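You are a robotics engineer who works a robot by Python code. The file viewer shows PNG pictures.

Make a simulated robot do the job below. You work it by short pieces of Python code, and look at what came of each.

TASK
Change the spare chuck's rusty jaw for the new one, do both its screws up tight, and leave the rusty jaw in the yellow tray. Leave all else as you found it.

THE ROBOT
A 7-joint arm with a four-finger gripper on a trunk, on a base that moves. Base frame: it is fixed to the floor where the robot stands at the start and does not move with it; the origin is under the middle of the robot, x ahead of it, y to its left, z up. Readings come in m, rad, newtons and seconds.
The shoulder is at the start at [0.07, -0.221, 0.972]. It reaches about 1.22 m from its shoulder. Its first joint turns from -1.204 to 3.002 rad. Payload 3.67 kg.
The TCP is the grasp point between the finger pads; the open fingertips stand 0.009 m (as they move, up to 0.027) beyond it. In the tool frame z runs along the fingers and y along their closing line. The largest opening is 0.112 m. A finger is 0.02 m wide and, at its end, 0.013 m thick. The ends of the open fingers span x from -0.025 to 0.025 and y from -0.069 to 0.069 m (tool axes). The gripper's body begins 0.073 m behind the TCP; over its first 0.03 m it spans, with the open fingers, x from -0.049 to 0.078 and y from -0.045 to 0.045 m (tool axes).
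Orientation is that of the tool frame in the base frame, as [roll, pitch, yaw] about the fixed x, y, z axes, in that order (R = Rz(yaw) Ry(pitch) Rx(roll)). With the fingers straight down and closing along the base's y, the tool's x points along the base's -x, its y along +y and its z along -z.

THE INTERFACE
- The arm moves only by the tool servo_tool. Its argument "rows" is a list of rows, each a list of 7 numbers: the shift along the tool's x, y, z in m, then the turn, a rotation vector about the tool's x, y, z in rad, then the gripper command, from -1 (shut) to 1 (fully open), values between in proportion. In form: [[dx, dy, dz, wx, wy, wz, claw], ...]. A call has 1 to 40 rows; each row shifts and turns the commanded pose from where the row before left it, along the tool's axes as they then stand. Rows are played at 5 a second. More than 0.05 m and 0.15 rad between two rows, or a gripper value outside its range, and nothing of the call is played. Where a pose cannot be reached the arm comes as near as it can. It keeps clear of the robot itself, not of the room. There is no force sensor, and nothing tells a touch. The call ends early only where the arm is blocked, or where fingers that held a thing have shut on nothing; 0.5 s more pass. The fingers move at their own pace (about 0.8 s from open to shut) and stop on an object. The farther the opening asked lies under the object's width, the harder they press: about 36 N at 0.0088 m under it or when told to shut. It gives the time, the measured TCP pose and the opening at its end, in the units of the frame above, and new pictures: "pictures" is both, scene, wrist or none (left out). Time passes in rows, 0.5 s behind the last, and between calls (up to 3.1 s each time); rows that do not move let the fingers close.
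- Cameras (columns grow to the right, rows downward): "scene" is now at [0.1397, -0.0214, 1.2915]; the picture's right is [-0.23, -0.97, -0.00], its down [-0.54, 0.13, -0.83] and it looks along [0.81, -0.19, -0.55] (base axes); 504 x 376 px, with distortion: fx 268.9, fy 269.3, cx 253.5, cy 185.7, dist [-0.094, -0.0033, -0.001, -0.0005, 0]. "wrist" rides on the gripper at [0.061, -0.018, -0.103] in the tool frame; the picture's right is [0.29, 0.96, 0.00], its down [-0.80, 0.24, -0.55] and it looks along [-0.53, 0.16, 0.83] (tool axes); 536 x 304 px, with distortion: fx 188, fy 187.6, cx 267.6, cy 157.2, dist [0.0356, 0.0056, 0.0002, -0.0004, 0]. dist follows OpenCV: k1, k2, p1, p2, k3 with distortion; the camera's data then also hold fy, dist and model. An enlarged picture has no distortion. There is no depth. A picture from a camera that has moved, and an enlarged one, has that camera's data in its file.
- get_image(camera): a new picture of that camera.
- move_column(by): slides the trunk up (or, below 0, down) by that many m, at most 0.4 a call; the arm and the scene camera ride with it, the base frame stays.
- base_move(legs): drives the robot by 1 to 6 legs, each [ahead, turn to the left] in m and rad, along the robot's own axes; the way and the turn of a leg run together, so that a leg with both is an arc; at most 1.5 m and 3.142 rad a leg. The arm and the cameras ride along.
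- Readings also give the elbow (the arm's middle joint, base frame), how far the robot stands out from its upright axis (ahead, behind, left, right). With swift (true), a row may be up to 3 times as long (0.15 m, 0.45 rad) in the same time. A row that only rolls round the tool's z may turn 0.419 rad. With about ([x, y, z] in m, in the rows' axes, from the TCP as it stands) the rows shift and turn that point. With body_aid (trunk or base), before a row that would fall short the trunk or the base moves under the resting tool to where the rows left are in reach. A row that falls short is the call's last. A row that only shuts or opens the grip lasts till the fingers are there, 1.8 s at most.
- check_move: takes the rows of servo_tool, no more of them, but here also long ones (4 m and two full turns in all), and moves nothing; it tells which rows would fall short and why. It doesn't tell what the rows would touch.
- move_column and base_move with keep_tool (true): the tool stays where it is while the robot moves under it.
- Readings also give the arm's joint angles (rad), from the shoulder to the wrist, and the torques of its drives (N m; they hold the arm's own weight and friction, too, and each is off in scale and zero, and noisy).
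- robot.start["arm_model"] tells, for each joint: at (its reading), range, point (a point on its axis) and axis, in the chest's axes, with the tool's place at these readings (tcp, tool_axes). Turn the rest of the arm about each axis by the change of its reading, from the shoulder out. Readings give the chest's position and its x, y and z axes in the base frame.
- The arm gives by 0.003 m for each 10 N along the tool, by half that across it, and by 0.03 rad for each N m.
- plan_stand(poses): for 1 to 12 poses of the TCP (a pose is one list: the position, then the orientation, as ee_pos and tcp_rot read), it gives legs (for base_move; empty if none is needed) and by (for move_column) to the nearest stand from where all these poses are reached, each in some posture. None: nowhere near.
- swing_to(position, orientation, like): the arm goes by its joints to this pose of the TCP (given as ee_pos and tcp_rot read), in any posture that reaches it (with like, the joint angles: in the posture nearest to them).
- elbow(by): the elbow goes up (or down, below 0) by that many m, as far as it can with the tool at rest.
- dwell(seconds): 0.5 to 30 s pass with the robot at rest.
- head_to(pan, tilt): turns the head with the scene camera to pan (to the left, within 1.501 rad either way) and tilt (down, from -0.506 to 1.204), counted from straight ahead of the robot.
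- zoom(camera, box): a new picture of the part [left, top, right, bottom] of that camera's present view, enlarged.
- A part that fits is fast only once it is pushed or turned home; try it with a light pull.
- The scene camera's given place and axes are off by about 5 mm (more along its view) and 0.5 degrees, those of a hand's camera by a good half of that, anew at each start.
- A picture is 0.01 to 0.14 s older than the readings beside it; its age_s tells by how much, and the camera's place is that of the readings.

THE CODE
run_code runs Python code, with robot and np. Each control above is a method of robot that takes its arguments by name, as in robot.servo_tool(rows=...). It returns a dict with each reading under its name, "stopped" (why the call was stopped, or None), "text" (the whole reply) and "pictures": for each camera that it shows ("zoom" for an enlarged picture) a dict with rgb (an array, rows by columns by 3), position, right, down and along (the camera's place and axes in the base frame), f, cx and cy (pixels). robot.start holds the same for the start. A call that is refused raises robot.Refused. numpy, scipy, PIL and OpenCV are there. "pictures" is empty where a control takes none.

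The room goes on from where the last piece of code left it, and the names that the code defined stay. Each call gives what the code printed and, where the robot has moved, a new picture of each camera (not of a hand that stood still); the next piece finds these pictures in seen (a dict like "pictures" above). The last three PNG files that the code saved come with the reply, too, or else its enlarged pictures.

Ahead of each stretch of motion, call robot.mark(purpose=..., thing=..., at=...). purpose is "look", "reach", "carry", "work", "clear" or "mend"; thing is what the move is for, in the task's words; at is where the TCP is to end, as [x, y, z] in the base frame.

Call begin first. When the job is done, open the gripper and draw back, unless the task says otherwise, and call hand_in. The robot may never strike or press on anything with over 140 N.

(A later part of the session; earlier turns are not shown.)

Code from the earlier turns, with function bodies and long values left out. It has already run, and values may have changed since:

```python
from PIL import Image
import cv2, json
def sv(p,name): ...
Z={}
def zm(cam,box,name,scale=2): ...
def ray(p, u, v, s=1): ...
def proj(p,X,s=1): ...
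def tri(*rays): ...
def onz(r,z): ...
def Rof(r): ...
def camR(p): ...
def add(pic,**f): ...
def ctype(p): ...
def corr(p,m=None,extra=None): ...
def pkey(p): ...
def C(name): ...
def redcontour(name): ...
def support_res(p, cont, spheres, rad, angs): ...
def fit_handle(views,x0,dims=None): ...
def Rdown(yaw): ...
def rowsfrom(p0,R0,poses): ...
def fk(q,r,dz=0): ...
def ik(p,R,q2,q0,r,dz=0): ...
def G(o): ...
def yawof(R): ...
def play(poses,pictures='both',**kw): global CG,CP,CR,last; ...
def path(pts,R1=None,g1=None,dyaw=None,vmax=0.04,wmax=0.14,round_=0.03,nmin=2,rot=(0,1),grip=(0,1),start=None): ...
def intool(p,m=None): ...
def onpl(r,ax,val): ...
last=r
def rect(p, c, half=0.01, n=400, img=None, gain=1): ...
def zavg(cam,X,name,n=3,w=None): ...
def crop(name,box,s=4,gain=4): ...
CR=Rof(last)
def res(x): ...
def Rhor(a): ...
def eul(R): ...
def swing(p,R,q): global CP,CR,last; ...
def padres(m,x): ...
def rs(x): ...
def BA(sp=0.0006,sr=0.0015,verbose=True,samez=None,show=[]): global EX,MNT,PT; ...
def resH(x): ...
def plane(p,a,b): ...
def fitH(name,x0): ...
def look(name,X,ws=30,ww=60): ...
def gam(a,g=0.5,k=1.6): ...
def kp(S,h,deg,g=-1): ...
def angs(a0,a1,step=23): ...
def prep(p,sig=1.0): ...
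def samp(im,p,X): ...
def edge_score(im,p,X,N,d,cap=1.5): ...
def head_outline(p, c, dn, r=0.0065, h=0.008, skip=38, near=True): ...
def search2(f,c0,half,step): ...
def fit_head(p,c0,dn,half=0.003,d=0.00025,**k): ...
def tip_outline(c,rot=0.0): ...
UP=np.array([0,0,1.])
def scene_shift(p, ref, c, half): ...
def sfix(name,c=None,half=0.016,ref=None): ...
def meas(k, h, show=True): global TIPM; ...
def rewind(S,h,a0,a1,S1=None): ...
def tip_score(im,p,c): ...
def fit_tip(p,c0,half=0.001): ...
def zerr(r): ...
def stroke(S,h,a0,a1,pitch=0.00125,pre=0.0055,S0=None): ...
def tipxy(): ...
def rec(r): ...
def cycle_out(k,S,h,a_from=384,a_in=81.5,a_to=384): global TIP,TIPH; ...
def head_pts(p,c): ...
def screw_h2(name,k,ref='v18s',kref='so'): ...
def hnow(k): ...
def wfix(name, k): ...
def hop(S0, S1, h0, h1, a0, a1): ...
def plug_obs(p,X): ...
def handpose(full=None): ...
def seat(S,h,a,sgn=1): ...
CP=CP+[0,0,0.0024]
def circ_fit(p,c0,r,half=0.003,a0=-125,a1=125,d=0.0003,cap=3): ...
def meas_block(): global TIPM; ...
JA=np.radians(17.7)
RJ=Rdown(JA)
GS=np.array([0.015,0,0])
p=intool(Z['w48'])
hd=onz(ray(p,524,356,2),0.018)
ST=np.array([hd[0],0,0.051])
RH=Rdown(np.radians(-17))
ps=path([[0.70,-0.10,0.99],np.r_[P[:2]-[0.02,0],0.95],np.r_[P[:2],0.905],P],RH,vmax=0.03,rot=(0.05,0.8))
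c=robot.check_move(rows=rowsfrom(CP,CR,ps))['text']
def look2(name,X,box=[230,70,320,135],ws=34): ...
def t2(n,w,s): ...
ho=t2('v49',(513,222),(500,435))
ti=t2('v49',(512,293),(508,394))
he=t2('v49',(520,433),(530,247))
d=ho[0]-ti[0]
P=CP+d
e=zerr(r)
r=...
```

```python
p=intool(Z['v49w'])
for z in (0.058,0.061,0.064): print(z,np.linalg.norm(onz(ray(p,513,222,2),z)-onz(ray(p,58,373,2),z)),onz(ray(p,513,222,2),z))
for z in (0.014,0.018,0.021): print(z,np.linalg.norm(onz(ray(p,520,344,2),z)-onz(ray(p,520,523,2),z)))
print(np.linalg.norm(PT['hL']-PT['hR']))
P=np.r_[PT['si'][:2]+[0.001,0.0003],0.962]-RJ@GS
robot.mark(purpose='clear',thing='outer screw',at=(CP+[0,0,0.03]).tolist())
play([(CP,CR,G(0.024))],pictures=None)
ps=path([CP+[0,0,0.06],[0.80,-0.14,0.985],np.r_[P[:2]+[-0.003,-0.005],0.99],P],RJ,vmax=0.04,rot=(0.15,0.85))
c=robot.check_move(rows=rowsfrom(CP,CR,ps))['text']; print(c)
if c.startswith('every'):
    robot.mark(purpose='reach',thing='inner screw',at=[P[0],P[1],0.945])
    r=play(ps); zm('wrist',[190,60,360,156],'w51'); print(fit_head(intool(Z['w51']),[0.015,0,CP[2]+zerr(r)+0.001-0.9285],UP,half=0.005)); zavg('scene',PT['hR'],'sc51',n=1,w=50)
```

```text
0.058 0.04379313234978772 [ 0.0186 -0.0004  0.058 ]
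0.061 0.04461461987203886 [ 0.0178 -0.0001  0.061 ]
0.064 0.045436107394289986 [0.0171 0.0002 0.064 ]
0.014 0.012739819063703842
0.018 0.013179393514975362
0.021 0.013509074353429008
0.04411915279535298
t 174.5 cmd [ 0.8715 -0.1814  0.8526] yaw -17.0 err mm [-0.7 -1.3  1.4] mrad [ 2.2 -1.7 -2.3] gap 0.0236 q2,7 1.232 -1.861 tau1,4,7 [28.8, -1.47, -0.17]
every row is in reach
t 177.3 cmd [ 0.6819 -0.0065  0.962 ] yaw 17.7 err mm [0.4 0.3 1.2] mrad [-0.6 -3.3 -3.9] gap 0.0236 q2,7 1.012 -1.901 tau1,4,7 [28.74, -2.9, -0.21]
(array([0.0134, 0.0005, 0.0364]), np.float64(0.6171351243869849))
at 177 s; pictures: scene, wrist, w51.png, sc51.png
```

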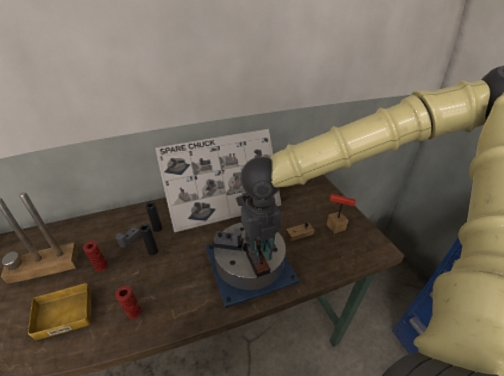

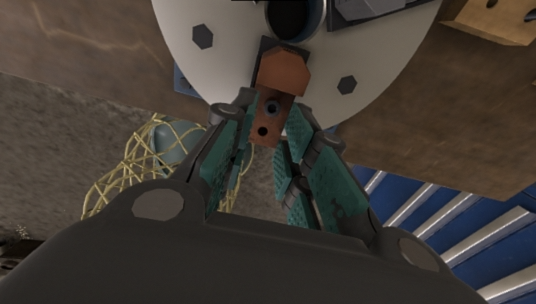

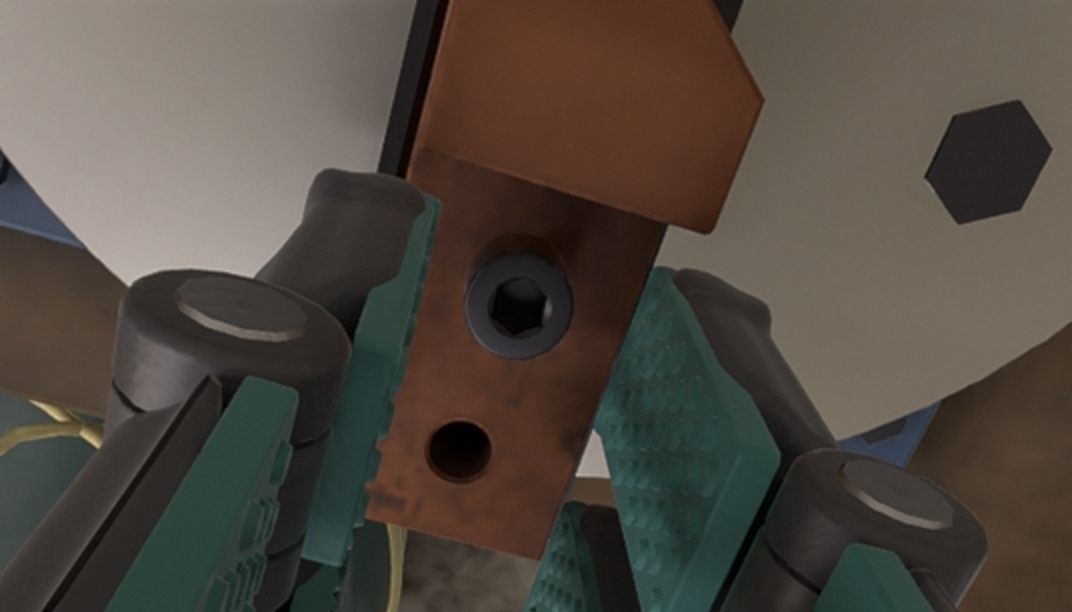

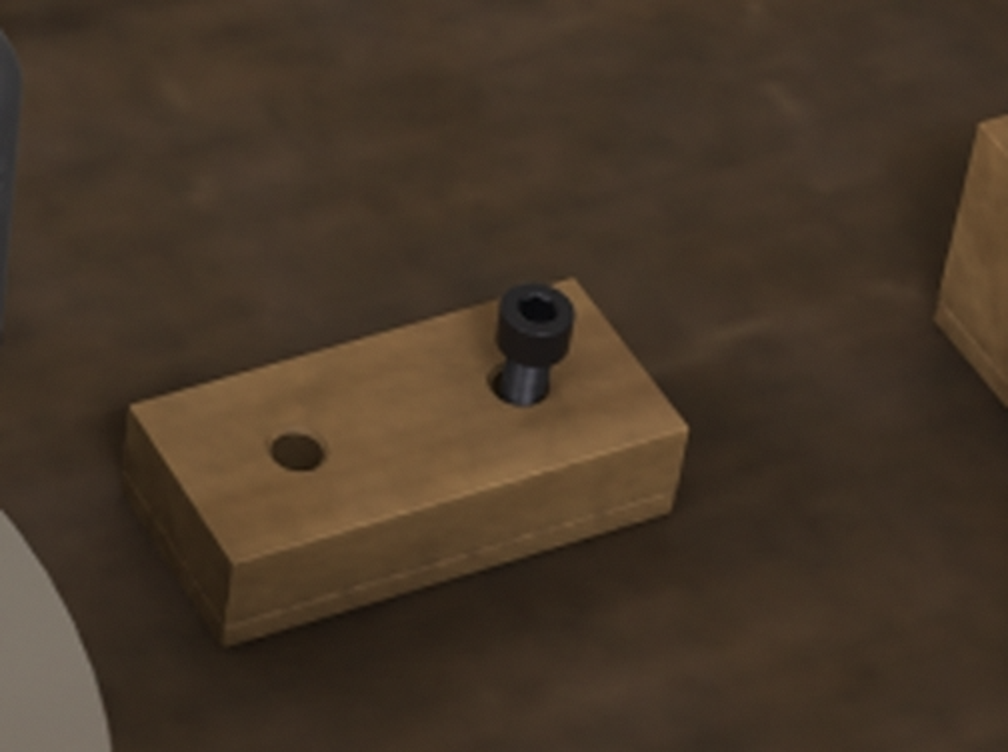

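```python
P=CP+CR@[-0.0012,0.0002,0]; P[2]=0.9448
r=play(path([P],vmax=0.008)+[(P,CR,G(0.021)),(P,CR,-1)],pictures=None)
robot.mark(purpose='work',thing='inner screw, pulled out',at=(P+[0,0,0.04]).tolist())
r=play([(P+[0,0,0.002],CR,-1),(P+[0,0,0.005],CR,-1),(P+[0,0,0.009],CR,-1)],pictures='wrist'); print(zerr(r))
if not r['stopped'] and r['finger_gap']>0.009 and zerr(r)>-0.003:
    q=zm('wrist',[230,70,320,135],'w52'); hd,sc=fit_head(intool(q),[0.015,0,0.0165],UP); print(hd,sc)
    Q=PT['hL']+[0.0015,-0.0005,0.003]-RH@ST
    ps=path([P+[0,0,0.056],[0.72,-0.10,0.995],np.r_[Q[:2]-[0.015,0.01],0.965],np.r_[Q[:2],0.905],Q],RH,vmax=0.03,rot=(0.2,0.8),round_=0.015)
    ps=[(P+[0,0,0.015],CR,-1)]+ps[1:] if ps[1][0][2]>P[2]+0.017 else ps
    print(np.array([p[0] for p in ps[:6]]))
    robot.mark(purpose='carry',thing='inner screw to the screw block',at=(Q-[0,0,0.022]).tolist())
    r=play(ps); look2('v53',PT['hL']+[0,0,0.01])
```

```text
t 179.2 cmd [ 0.6808 -0.007   0.9448] yaw 17.7 err mm [1.  1.6 0.4] mrad [ 1.3 -2.7 -3.9] gap 0.0132 q2,7 1.014 -1.88 tau1,4,7 [28.08, -1.14, -0.22]
t 180.1 cmd [ 0.6808 -0.007   0.9538] yaw 17.7 err mm [-0.5  0.4  0.7] mrad [ 3.7 -3.  -2.9] gap 0.0132 q2,7 1.021 -1.888 tau1,4,7 [27.95, -2.37, -0.16]
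0.0007612930336367008
[0.0152 0.     0.0165] 0.5704952306871163
[[ 0.6808 -0.007   0.9598]
 [ 0.6808 -0.007   0.9773]
 [ 0.6843 -0.0153  0.9995]
 [ 0.6957 -0.0423  0.9986]
 [ 0.707  -0.0693  0.9969]
 [ 0.7197 -0.0955  0.9948]]
t 183.5 cmd [ 0.8567 -0.1394  0.8753] yaw -17.0 err mm [0.9 0.1 0.7] mrad [ 1.9 -2.7 -2.3] gap 0.0132 q2,7 1.175 -1.778 tau1,4,7 [29.97, -1.53, -0.15]
at 183 s; pictures: scene, wrist, w52.png, v53w.png, v53s.png
```

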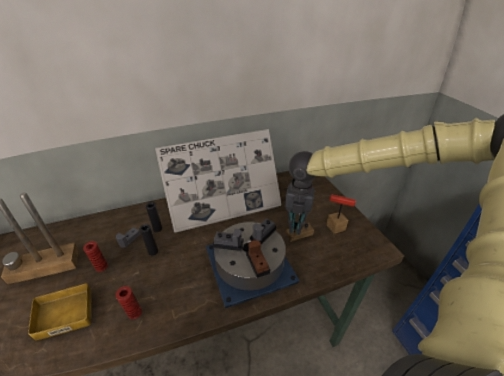

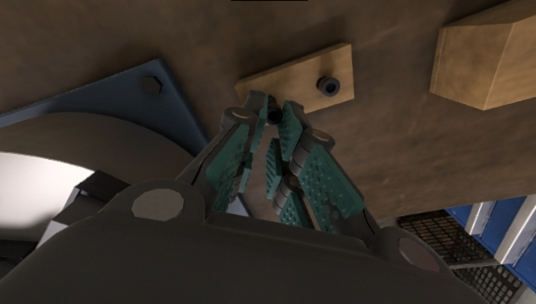

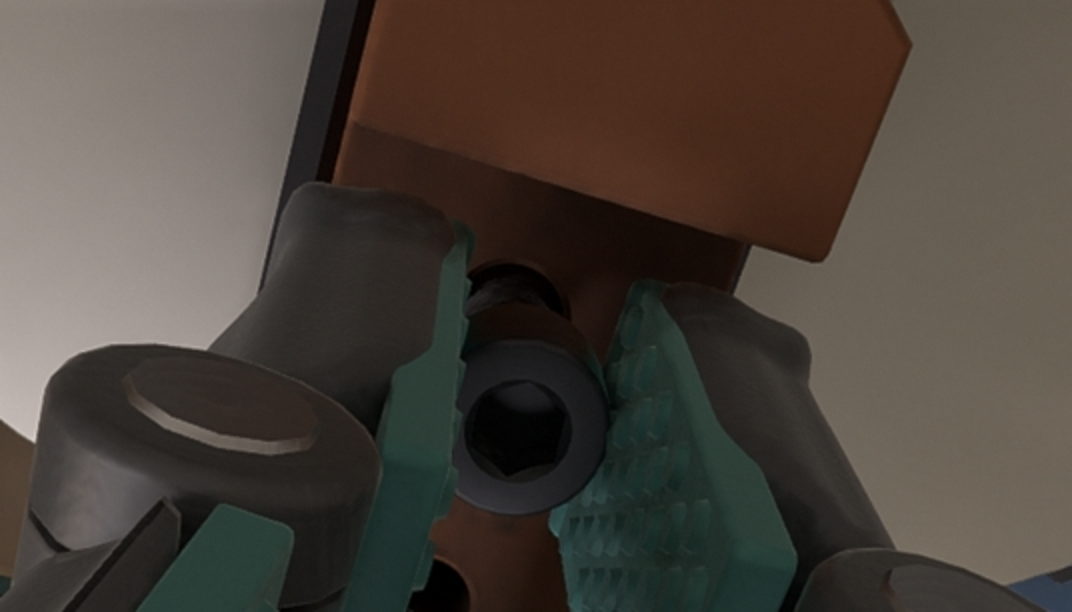

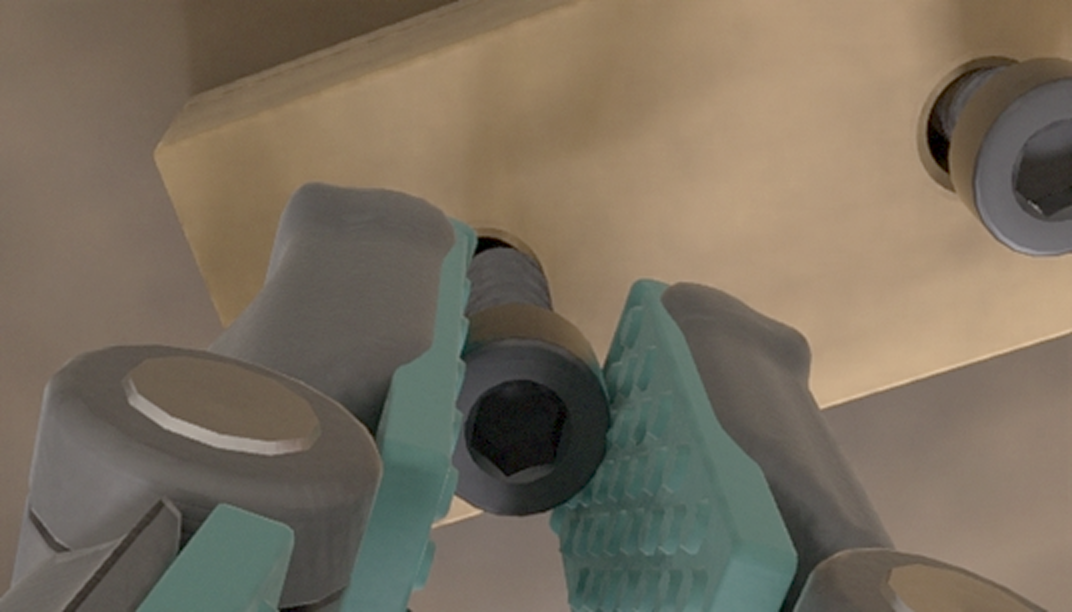

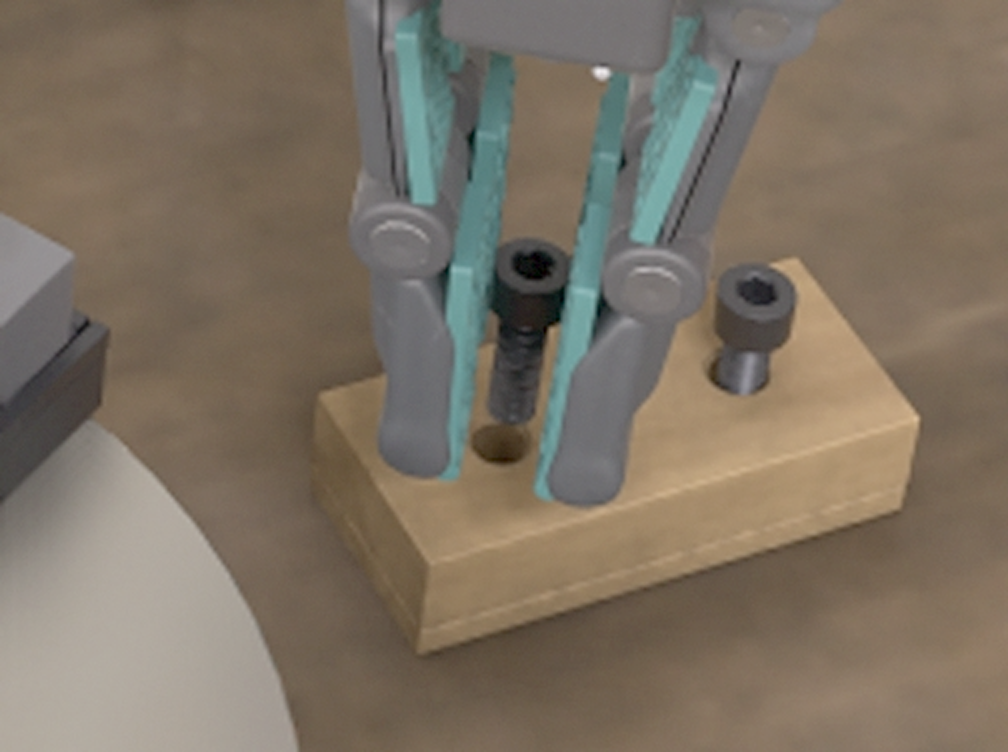

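```python
ho=t2('v53',(486,290),(501,443));ti=t2('v53',(503,291),(512,409)); d=ho[0]-ti[0]; print(ho,ti,d)
P=CP+d*[0.8,0.8,1]; zb=0.8526
r=play([(P+[0,0,z],CR,-1) for z in (0.004,0.001,-0.002,-0.005)],pictures='wrist'); e=zerr(r); print(e)
if e<0.0028:
    r=play([(np.r_[P[:2],zb+z],CR,-1) for z in (0.005,0.002,0)]); print(zerr(r))
zavg('scene',PT['hL']+[0,0,0.01],'sc54',n=1,w=40)
```

```text
(array([ 0.8691, -0.1434,  0.8218]), [0.0004, 0.0004]) (array([ 0.8708, -0.1449,  0.8279]), [0.0003, 0.0003]) [-0.0017  0.0014 -0.0061]
t 184.5 cmd [ 0.8553 -0.1383  0.8642] yaw -17.0 err mm [0.2 0.1 0.4] mrad [ 1.9 -2.7 -2.3] gap 0.0132 q2,7 1.166 -1.766 tau1,4,7 [30.37, -1.55, -0.16]
-0.00011867360092299162
t 185.4 cmd [ 0.8553 -0.1383  0.8526] yaw -17.0 err mm [-0.2  0.3  3.7] mrad [ 1.7 -6.8 -2.3] gap 0.0132 q2,7 1.159 -1.759 tau1,4,7 [27.92, -0.65, -0.15]
0.002890349577576501
at 185 s; pictures: scene, wrist, sc54.png
```

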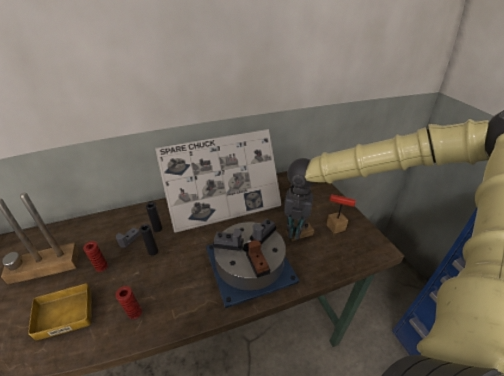

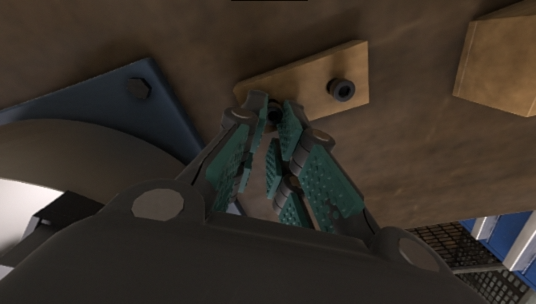

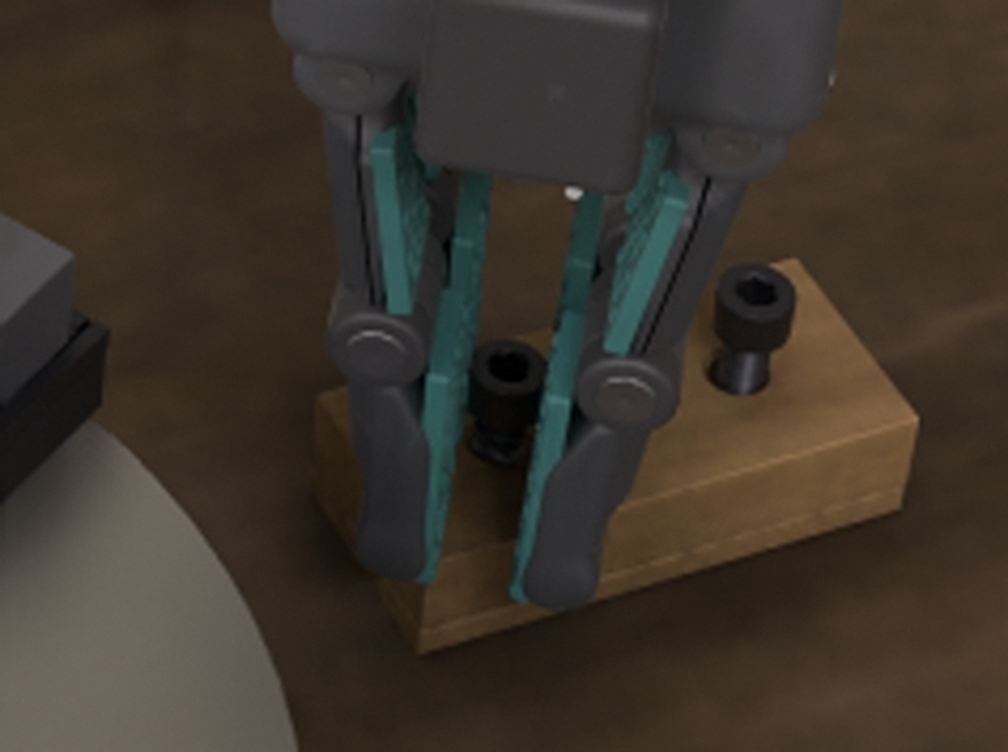

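```python
t=C('tray1')
for z in (0.83,0.835):
    cs=np.array([onz(ray(t,u,v,2),z) for u,v in((120,462),(531,517),(618,340),(249,299))]); print(z,cs.mean(0),np.linalg.norm(cs-np.roll(cs,1,0),axis=1),cs[:2])
print('foot',onz(ray(t,134,535,2),0.8005),onz(ray(t,535,587,2),0.8005))
print('pins',onz(ray(t,517,149,2),0.835),onz(ray(t,376,131,2),0.835),'spring',onz(ray(t,845,645,2),0.8005),onz(ray(t,736,320,2),0.8005))
uj=np.array([np.cos(JA),np.sin(JA),0]); TAIL=(PT['r1']+PT['r2'])/2; print(TAIL,(PT['so']-TAIL)@uj,(PT['si']-TAIL)@uj)
P=TAIL+uj*0.044; P[2]=0.975
robot.mark(purpose='clear',thing='inner screw',at=(CP+[0,0,0.03]).tolist())
play([(CP+[0,0,0.0015],CR,G(0.024))],pictures=None)
ps=path([CP+[0,0,0.06],[0.80,-0.12,0.99],np.r_[P[:2]+[0.003,-0.005],0.995],P],RJ,G(0.048),vmax=0.04,rot=(0.15,0.85),grip=(0.25,0.8))
robot.mark(purpose='reach',thing='rusty jaw',at=[P[0],P[1],0.931])
r=play(ps); zm('wrist',[170,40,380,160],'w55')
```

```text
0.83 [0.5974 0.5532 0.83  ] [0.1181 0.1621 0.12   0.1614] [[0.5145 0.6075 0.83  ]
 [0.5697 0.4551 0.83  ]]
0.835 [0.5923 0.5477 0.835 ] [0.1168 0.1603 0.1187 0.1596] [[0.5103 0.6014 0.835 ]
 [0.5649 0.4507 0.835 ]]
foot [0.5092 0.603  0.8005] [0.5658 0.4535 0.8005]
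pins [0.7822 0.6342 0.835 ] [0.761  0.7028 0.835 ] spring [0.5989 0.3392 0.8005] [0.7574 0.4943 0.8005]
[ 0.6572 -0.0145  0.9157] 0.013844119806670946 0.03991596510406486
t 186.1 cmd [ 0.8553 -0.1383  0.8541] yaw -17.0 err mm [-0.6  0.7  1.7] mrad [ 4.3  1.8 -0.3] gap 0.0237 q2,7 1.159 -1.768 tau1,4,7 [30.23, -2.09, -0.21]
t 189.0 cmd [ 0.6991 -0.0011  0.975 ] yaw 17.7 err mm [-1.5  1.7  3. ] mrad [ 3.1  2.  -3.9] gap 0.0475 q2,7 1.004 -1.939 tau1,4,7 [30.42, -3.09, -0.1]
at 189 s; pictures: scene, wrist, w55.png
```

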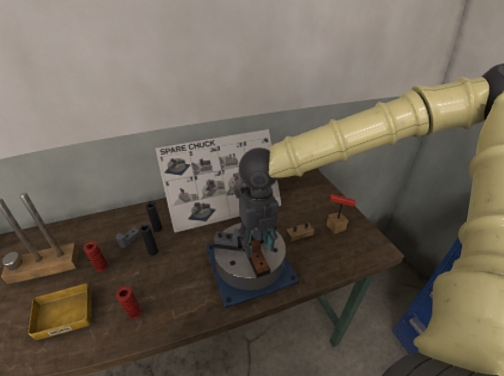

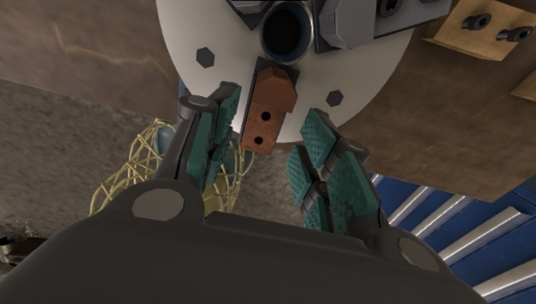

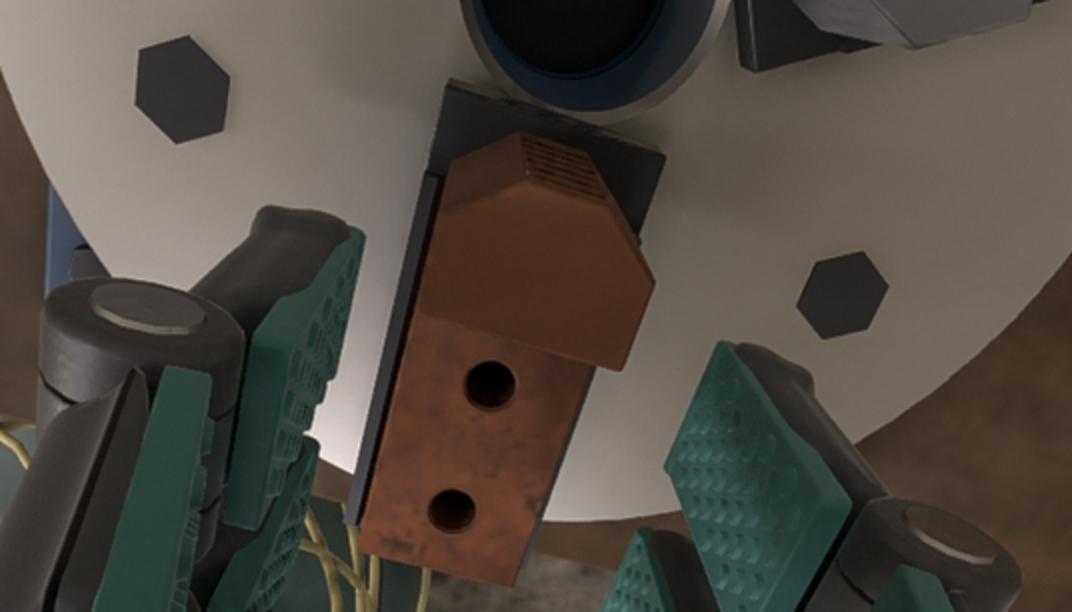

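```python
p=intool(Z['w55']); z=CP[2]+zerr(last)-0.9157
a=onz(ray(p,451,510,2),z);b=onz(ray(p,490,384,2),z); print(z,a,b,np.linalg.norm(a-b),onz(ray(p,360,552,2),z),onz(ray(p,514,588,2),z),handpose(last['pictures']['wrist']))
P=CP+CR@[0,(a[1]+b[1])/2*0.7,0]; P[2]=0.930
r=play(path([P],vmax=0.012)+[(P,CR,G(0.04)),(P,CR,-1)],pictures='wrist'); print(zerr(r)); zm('wrist',[170,40,380,160],'w56')
if r['finger_gap']<0.034:
    robot.mark(purpose='work',thing='rusty jaw, lifted out of its seat',at=(P+[0,0,0.04]).tolist())
    r=play([(P+[0,0,z],CR,-1) for z in (0.002,0.005,0.010,0.018,0.028,0.036,0.04)]); zavg('scene',PT['si'],'sc57',n=1,w=60)
```

```text
0.06125631048179647 [-0.0286 -0.      0.0613] [-0.0025  0.      0.0613] 0.026084484819327448 [-0.0426 -0.0146  0.0613] [-0.042   0.0166  0.0613] (array([ 0.6971, -0.0017,  0.9781]), np.float64(17.49), 2)
t 191.4 cmd [ 0.6991 -0.0011  0.93  ] yaw 17.7 err mm [0.6 0.  1.7] mrad [ 4.1  2.3 -1.9] gap 0.0318 q2,7 0.991 -1.906 tau1,4,7 [30.13, -0.52, -0.27]
0.0015468643079193933
t 193.2 cmd [ 0.6991 -0.0011  0.97  ] yaw 17.7 err mm [ 0.5 -1.1  2.4] mrad [ 4.1  2.3 -3.9] gap 0.0318 q2,7 1.011 -1.939 tau1,4,7 [30.37, -3.33, -0.18]
at 193 s; pictures: scene, wrist, w56.png, sc57.png
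```

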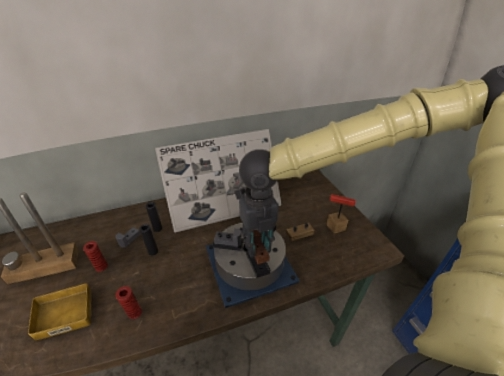

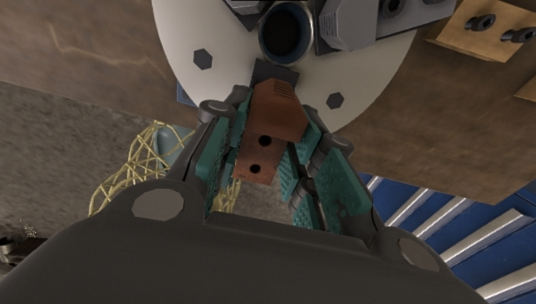

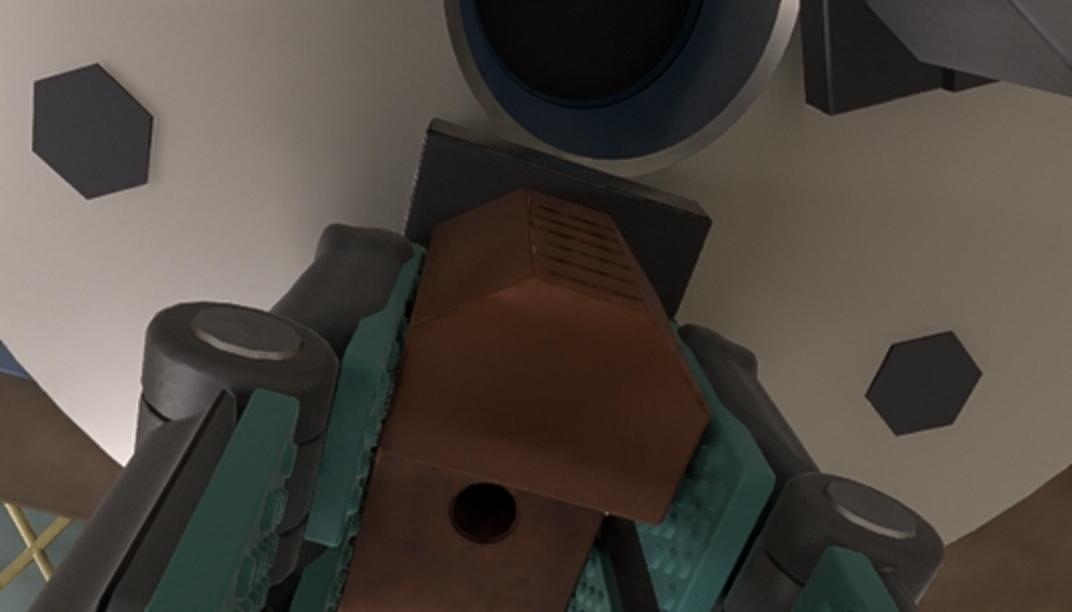

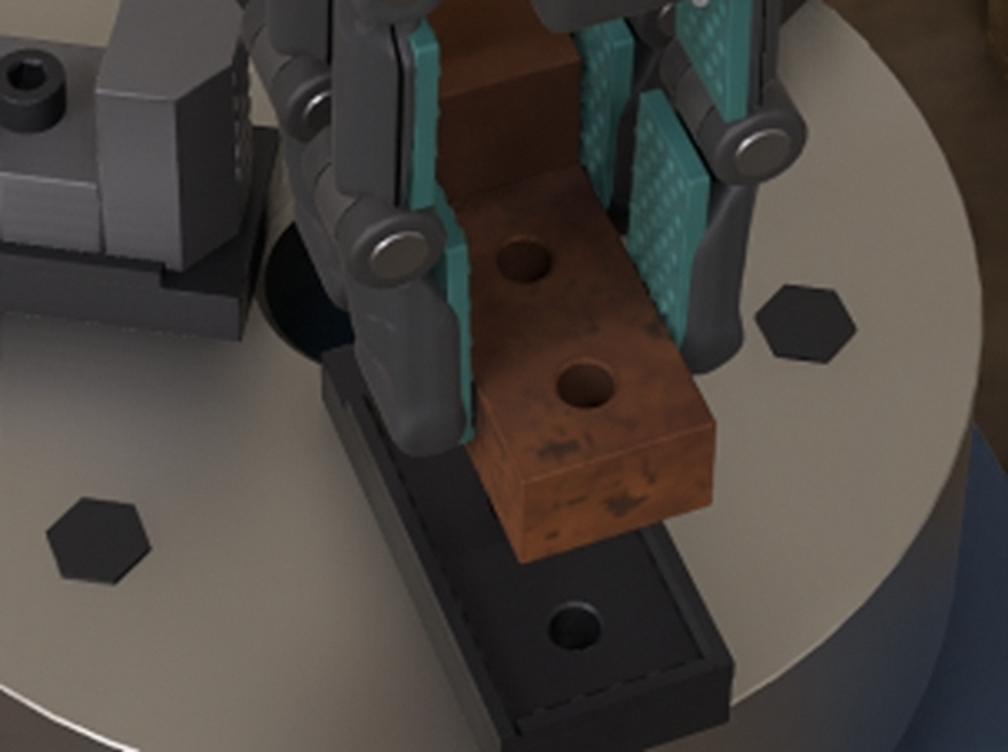

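```python
TR=np.array([0.596,0.552]); RT=Rdown(np.radians(350))
ps=path([CP+[0,0.005,0.035],[0.62,0.42,0.995],np.r_[TR,0.96],np.r_[TR,0.92]],RT,vmax=0.04,rot=(0.1,0.85))
c=robot.check_move(rows=rowsfrom(CP,CR,ps+[(np.r_[TR,0.84],RT,-1)]))['text']; print(c)
if c.startswith('every'):
    robot.mark(purpose='carry',thing='rusty jaw to the yellow tray',at=[TR[0],TR[1],0.84])
    r=play(ps); print(r['elbow'],r['joint angles']); zavg('scene',PT['si']-[0,0,0.025],'seat58',n=2,w=50); zavg('scene',np.r_[TR,0.84],'sc58',n=1,w=100)
```

```text
every row is in reach
t 197.8 cmd [0.596 0.552 0.92 ] yaw -10.0 err mm [ 2.3  1.2 -0.6] mrad [4.2 3.3 1.5] gap 0.0318 q2,7 -0.101 -1.21 tau1,4,7 [50.37, -9.2, -0.23]
[0.6474, 0.1303, 1.3722] [1.962, -0.101, 0.984, 1.48, -1.051, -1.035, -1.21]
at 198 s; pictures: scene, wrist, seat58.png, sc58.png
```

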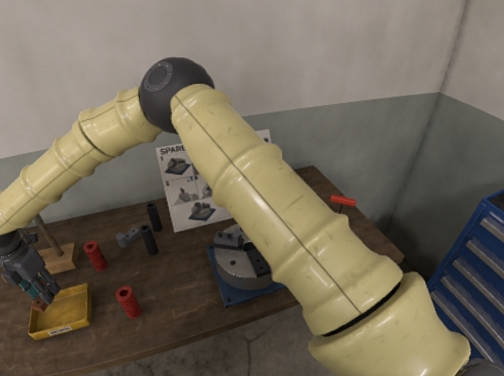

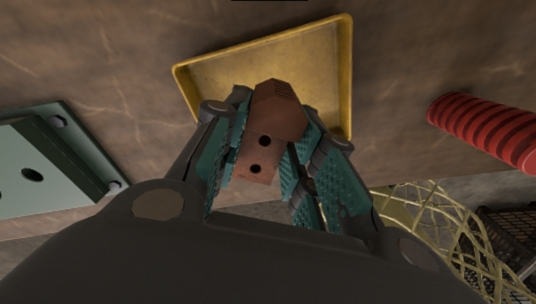

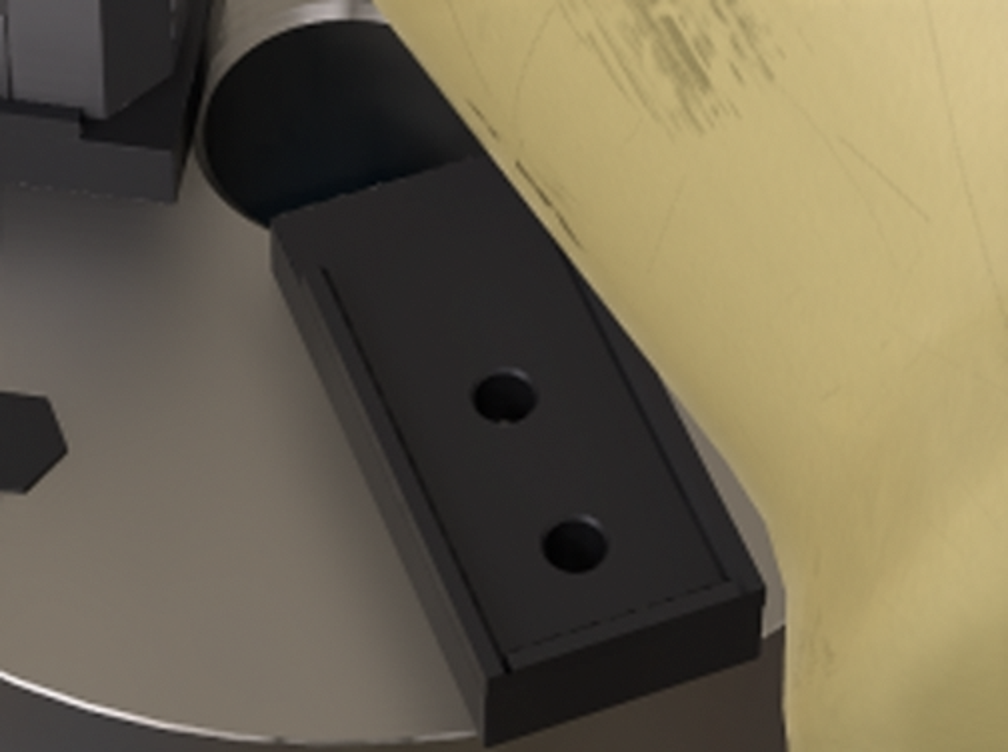

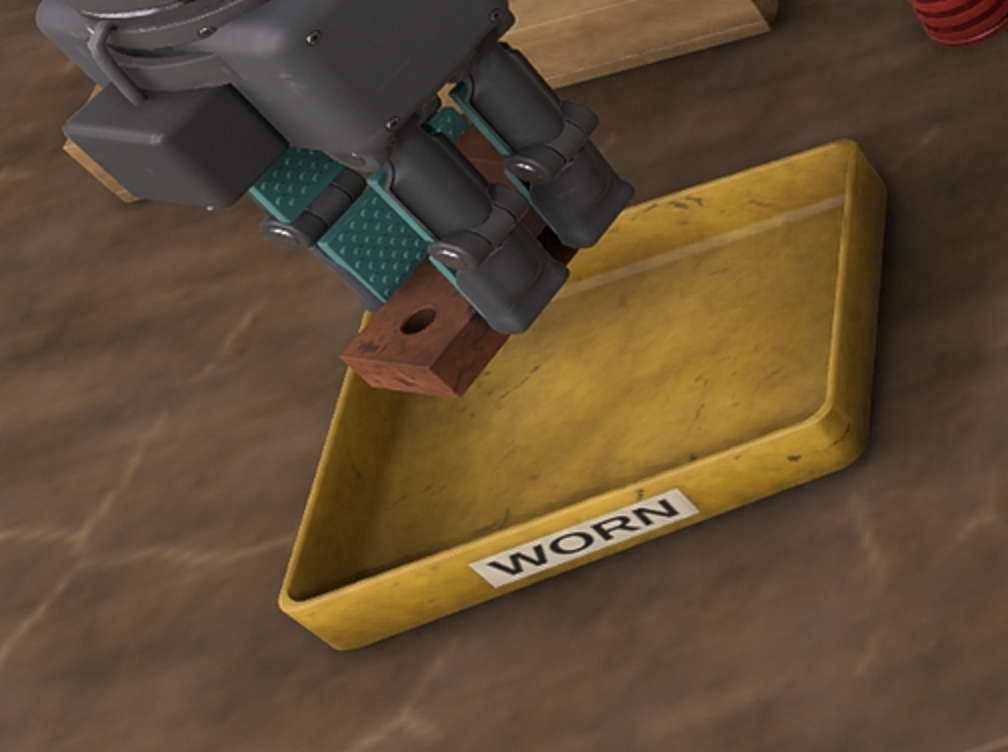

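```python
w=corr(seen['wrist']); s_=C('sc58')
c1=tri(ray(w,353,13),ray(s_,856,139,2));c2=tri(ray(w,352,143),ray(s_,833,420,2)); print(c1,c2); c3=onz(ray(w,171,66),c1[0][2]); cen=(c3+c2[0])/2; print(cen)
P=np.r_[(cen+CR[:,0]*0.003)[:2]-[0.002,0.001],0.8385]; print(P)
r=play(path([P+[0,0,0.03],P+[0,0,0.006]],vmax=0.022)+[(P+[0,0,0.003],CR,-1),(P+[0,0,0.001],CR,-1),(P,CR,-1)]); print(zerr(r)); zavg('scene',np.r_[TR,0.82],'sc59',n=1,w=84)
```

```text
(array([0.6736, 0.4939, 0.8353]), [0.0008, 0.0008]) (array([0.563 , 0.4513, 0.8345]), [0.0004, 0.0004])
[0.5916 0.5457 0.8349]
[0.5925 0.5442 0.8385]
t 199.9 cmd [0.5925 0.5442 0.8385] yaw -10.0 err mm [ 2.4  0.7 -0.4] mrad [5.2 3.1 1.5] gap 0.0318 q2,7 -0.131 -1.176 tau1,4,7 [51.81, -7.47, -0.16]
-0.0006098109244019323
at 200 s; pictures: scene, wrist, sc59.png
```

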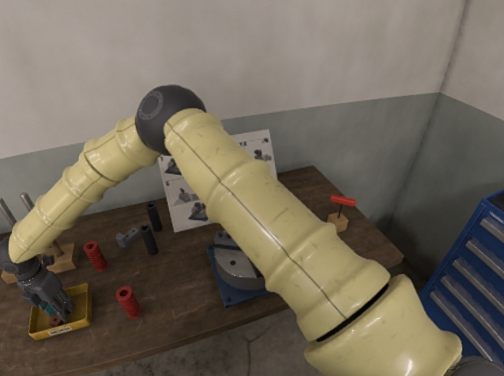

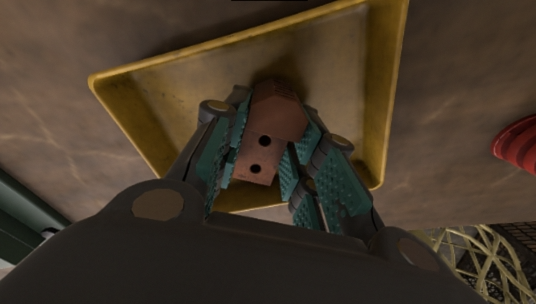

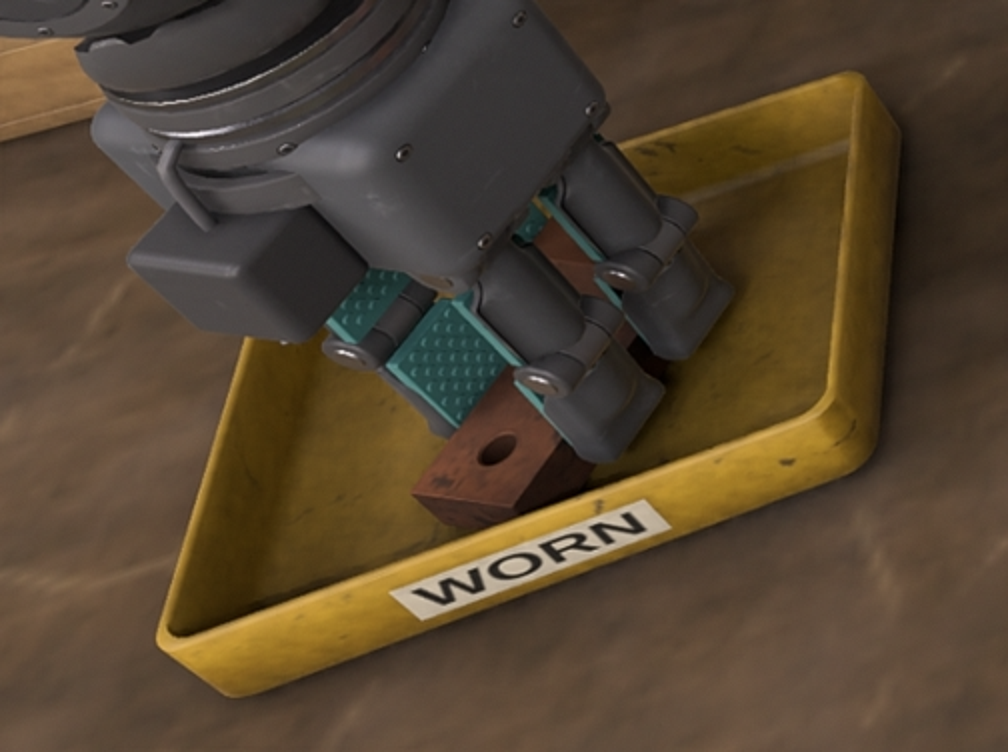

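```python
play([(CP-[0,0,0.001],CR,-1)],pictures=None) if False else None
robot.mark(purpose='clear',thing='rusty jaw',at=(CP+[0,0,0.08]).tolist())
play([(CP-[0,0,0.001],CR,-1),(CP-[0,0,0.001],CR,G(0.048))],pictures=None)
for k in('n1','n2','nho','nhi','n3','n5'): print(k,PT[k])
NT=(PT['n1']+PT['n2'])/2; un=(PT['n3']+PT['n5'])/2-NT; un[2]=0; un/=np.linalg.norm(un); NY=np.arctan2(-un[1],-un[0]); print(np.degrees(NY))
P=NT+un*0.043; P[2]=0.885
ps=path([CP+[0,0,0.10],[0.68,0.51,0.975],np.r_[P[:2]+[-0.01,0.003],0.97],P],Rdown(NY),vmax=0.04,rot=(0.2,0.8))
c=robot.check_move(rows=rowsfrom(CP,CR,ps))['text']; print(c)
if c.startswith('every'):
    robot.mark(purpose='reach',thing='new jaw',at=[P[0],P[1],0.835])
    r=play(ps); print(r['elbow']); zm('wrist',[170,40,380,160],'w60'); zavg('scene',PT['nhi'],'sc60',n=1,w=84)
```

```text
t 200.8 cmd [0.5925 0.5442 0.8375] yaw -10.0 err mm [1.4 0.6 0.1] mrad [5.2 3.1 1.5] gap 0.0481 q2,7 -0.131 -1.176 tau1,4,7 [48.4, -7.05, -0.18]
n1 [0.8994 0.4042 0.8197]
n2 [0.9151 0.431  0.8198]
nho [0.8963 0.4255 0.8197]
nhi [0.8737 0.4386 0.8197]
n3 [0.8502 0.4324 0.8441]
n5 [0.866  0.4595 0.8442]
-29.97820318816531
every row is in reach
t 204.3 cmd [0.87   0.4391 0.885 ] yaw -30.0 err mm [ 1.1  0.4 -0.3] mrad [-1.6  4.4 -6.8] gap 0.0481 q2,7 0.127 -1.326 tau1,4,7 [56.98, -8.28, -0.12]
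[0.7177, 0.0314, 1.3118]
at 204 s; pictures: scene, wrist, w60.png, sc60.png
```

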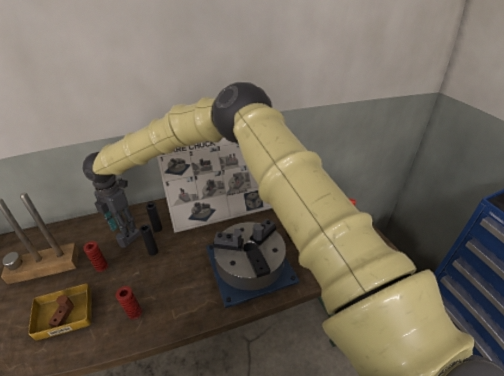

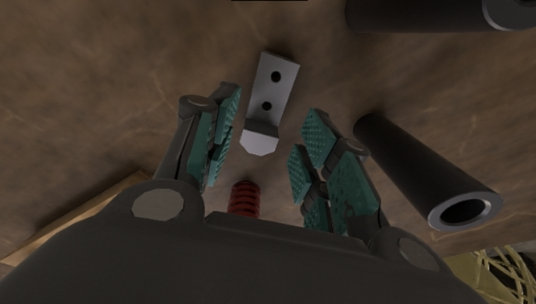

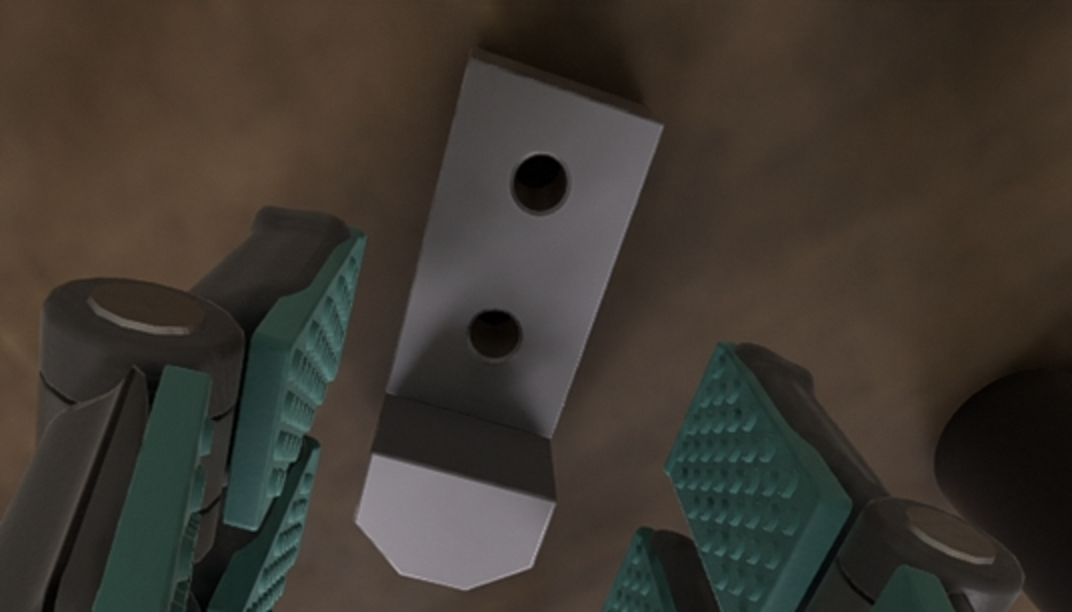

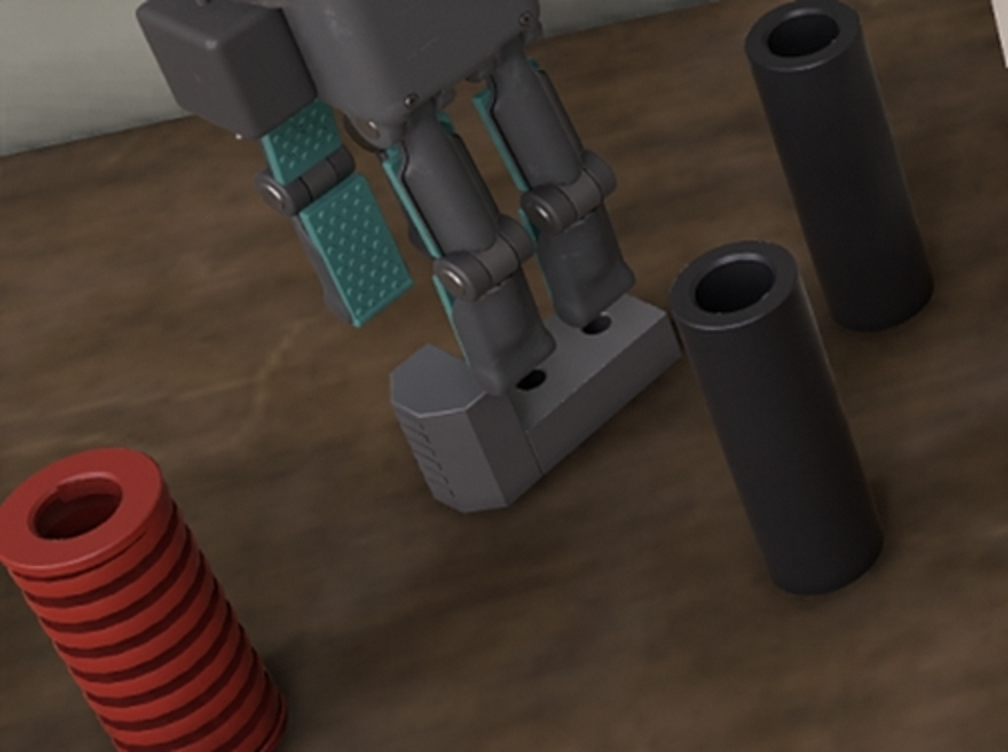

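```python
p=intool(Z['w60']); z=CP[2]+zerr(last)-0.8197
pts={k:onz(ray(p,*uv,2),z) for k,uv in dict(o=(540,183),i=(494,335),tl=(470,56),tr=(665,126),sl=(388,393),sr=(552,438)).items()}; print(z,pts,np.linalg.norm(pts['o']-pts['i']))
ax=(pts['tl']+pts['tr']-pts['sl']-pts['sr'])/2; da=np.arctan2(ax[1],ax[0]); print(da)
P=CP+CR@[pts['i'][0]-0.003,pts['i'][1],0]; P[2]=0.8355; R1=Rdown(NY-da); print(P-CP)
r=play(path([P],R1,vmax=0.014)+[(P,R1,G(0.04)),(P,R1,-1)],pictures='wrist'); print(zerr(r))
if 0.029<r['finger_gap']<0.034:
    robot.mark(purpose='carry',thing='new jaw to its seat on the chuck',at=[0.698,-0.0014,0.932])
    r=play(path([P+[0,0,0.03]],vmax=0.012)); zm('wrist',[190,50,380,190],'w61')
```

```text
0.0659878578110985 {'o': array([ 0.0306, -0.0013,  0.066 ]), 'i': array([ 0.0046, -0.0013,  0.066 ]), 'tl': array([ 0.0447, -0.017 ,  0.066 ]), 'tr': array([0.0442, 0.0149, 0.066 ]), 'sl': array([-0.0112, -0.0167,  0.066 ]), 'sr': array([-0.011 ,  0.0146,  0.066 ])} 0.026036200974412484
0.0010418391530392208
[ 0.002   0.0004 -0.0495]
t 206.7 cmd [0.872  0.4394 0.8355] yaw -30.0 err mm [ 1.2 -0.1  0.3] mrad [-2.6  2.7 -3.7] gap 0.0322 q2,7 0.106 -1.335 tau1,4,7 [59.15, -9.29, -0.14]
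0.0006756928659623629
t 207.9 cmd [0.872  0.4394 0.8655] yaw -30.0 err mm [1.8 1.9 0.7] mrad [ 0.9 -1.7 -3.7] gap 0.0322 q2,7 0.119 -1.33 tau1,4,7 [59.6, -9.74, -0.18]
at 208 s; pictures: scene, wrist, w61.png
```

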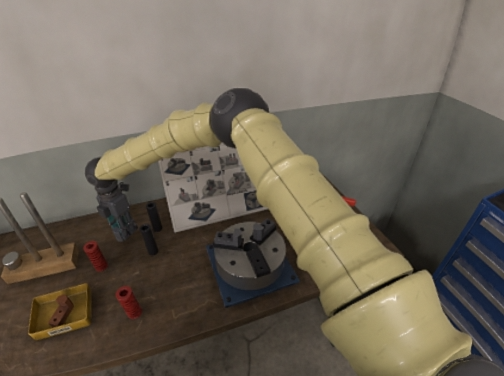

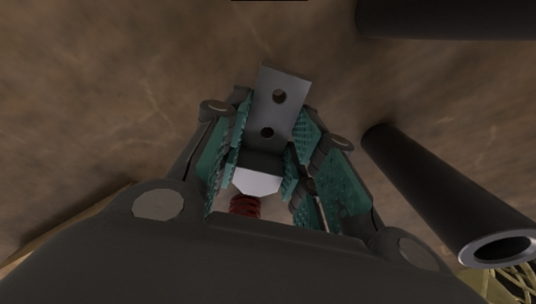

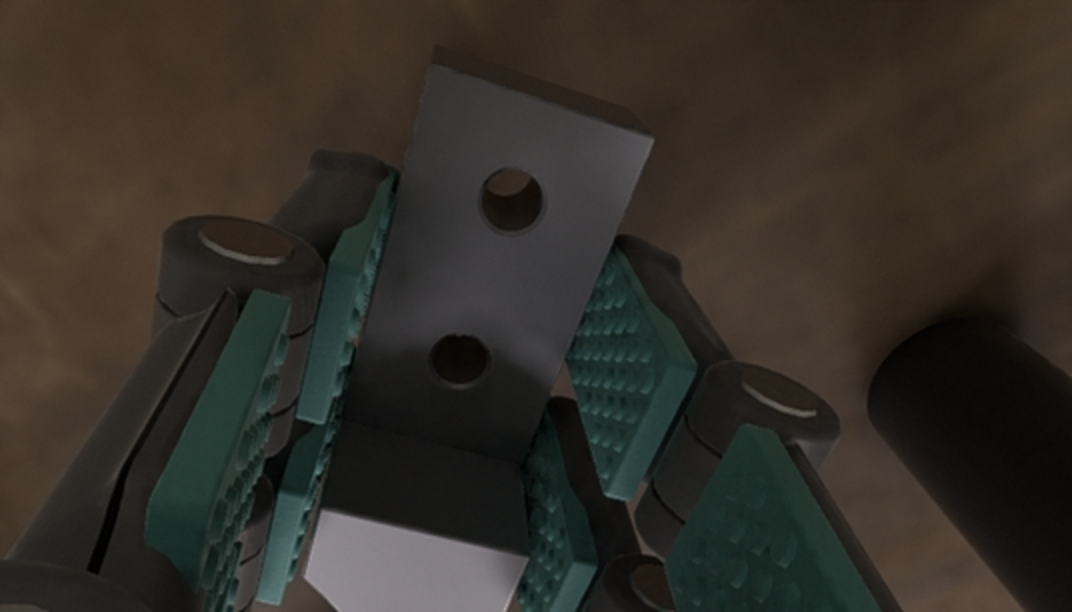

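```python
p=intool(Z['w61'])
for z in (0.0165,):
    pts={k:onz(ray(p,*uv,2),z) for k,uv in dict(o=(512,200),i=(459,360),tl=(431,63),tr=(655,139),sl=(344,420),sr=(525,464)).items()}; print(z,pts,np.linalg.norm(pts['o']-pts['i']))
JO=np.array([pts['o'][0],0,0]); RS=Rdown(JA+np.pi)
P=PT['so']+uj*0.001-RS@JO; P[2]=0.942
ps=path([CP+[0,0,0.135],[0.78,0.24,1.005],np.r_[P[:2]+[0,0.005],1.0],P],RS,dyaw=np.radians(-132.3),vmax=0.032,rot=(0.17,0.85))
c=robot.check_move(rows=rowsfrom(CP,CR,ps))['text']; print(c,len(ps))
if c.startswith('every'):
    r=play(ps); look2('v62',PT['so']-[0,0,0.015],box=[225,40,345,108],ws=45)
```

```text
0.0165 {'o': array([ 0.0283, -0.0002,  0.0165]), 'i': array([ 0.0023, -0.0003,  0.0165]), 'tl': array([ 0.0419, -0.0158,  0.0165]), 'tr': array([0.0416, 0.0158, 0.0165]), 'sl': array([-0.0135, -0.0153,  0.0165]), 'sr': array([-0.0132,  0.0161,  0.0165])} 0.025966753790140795
every row is in reach 27
t 213.8 cmd [ 0.6983 -0.0012  0.942 ] yaw -162.3 err mm [-0.5  1.  -0.2] mrad [ 0.9 -0.8 -1.3] gap 0.0322 q2,7 0.328 0.796 tau1,4,7 [34.3, -6.02, -0.1]
at 214 s; pictures: scene, wrist, v62w.png, v62s.png
```

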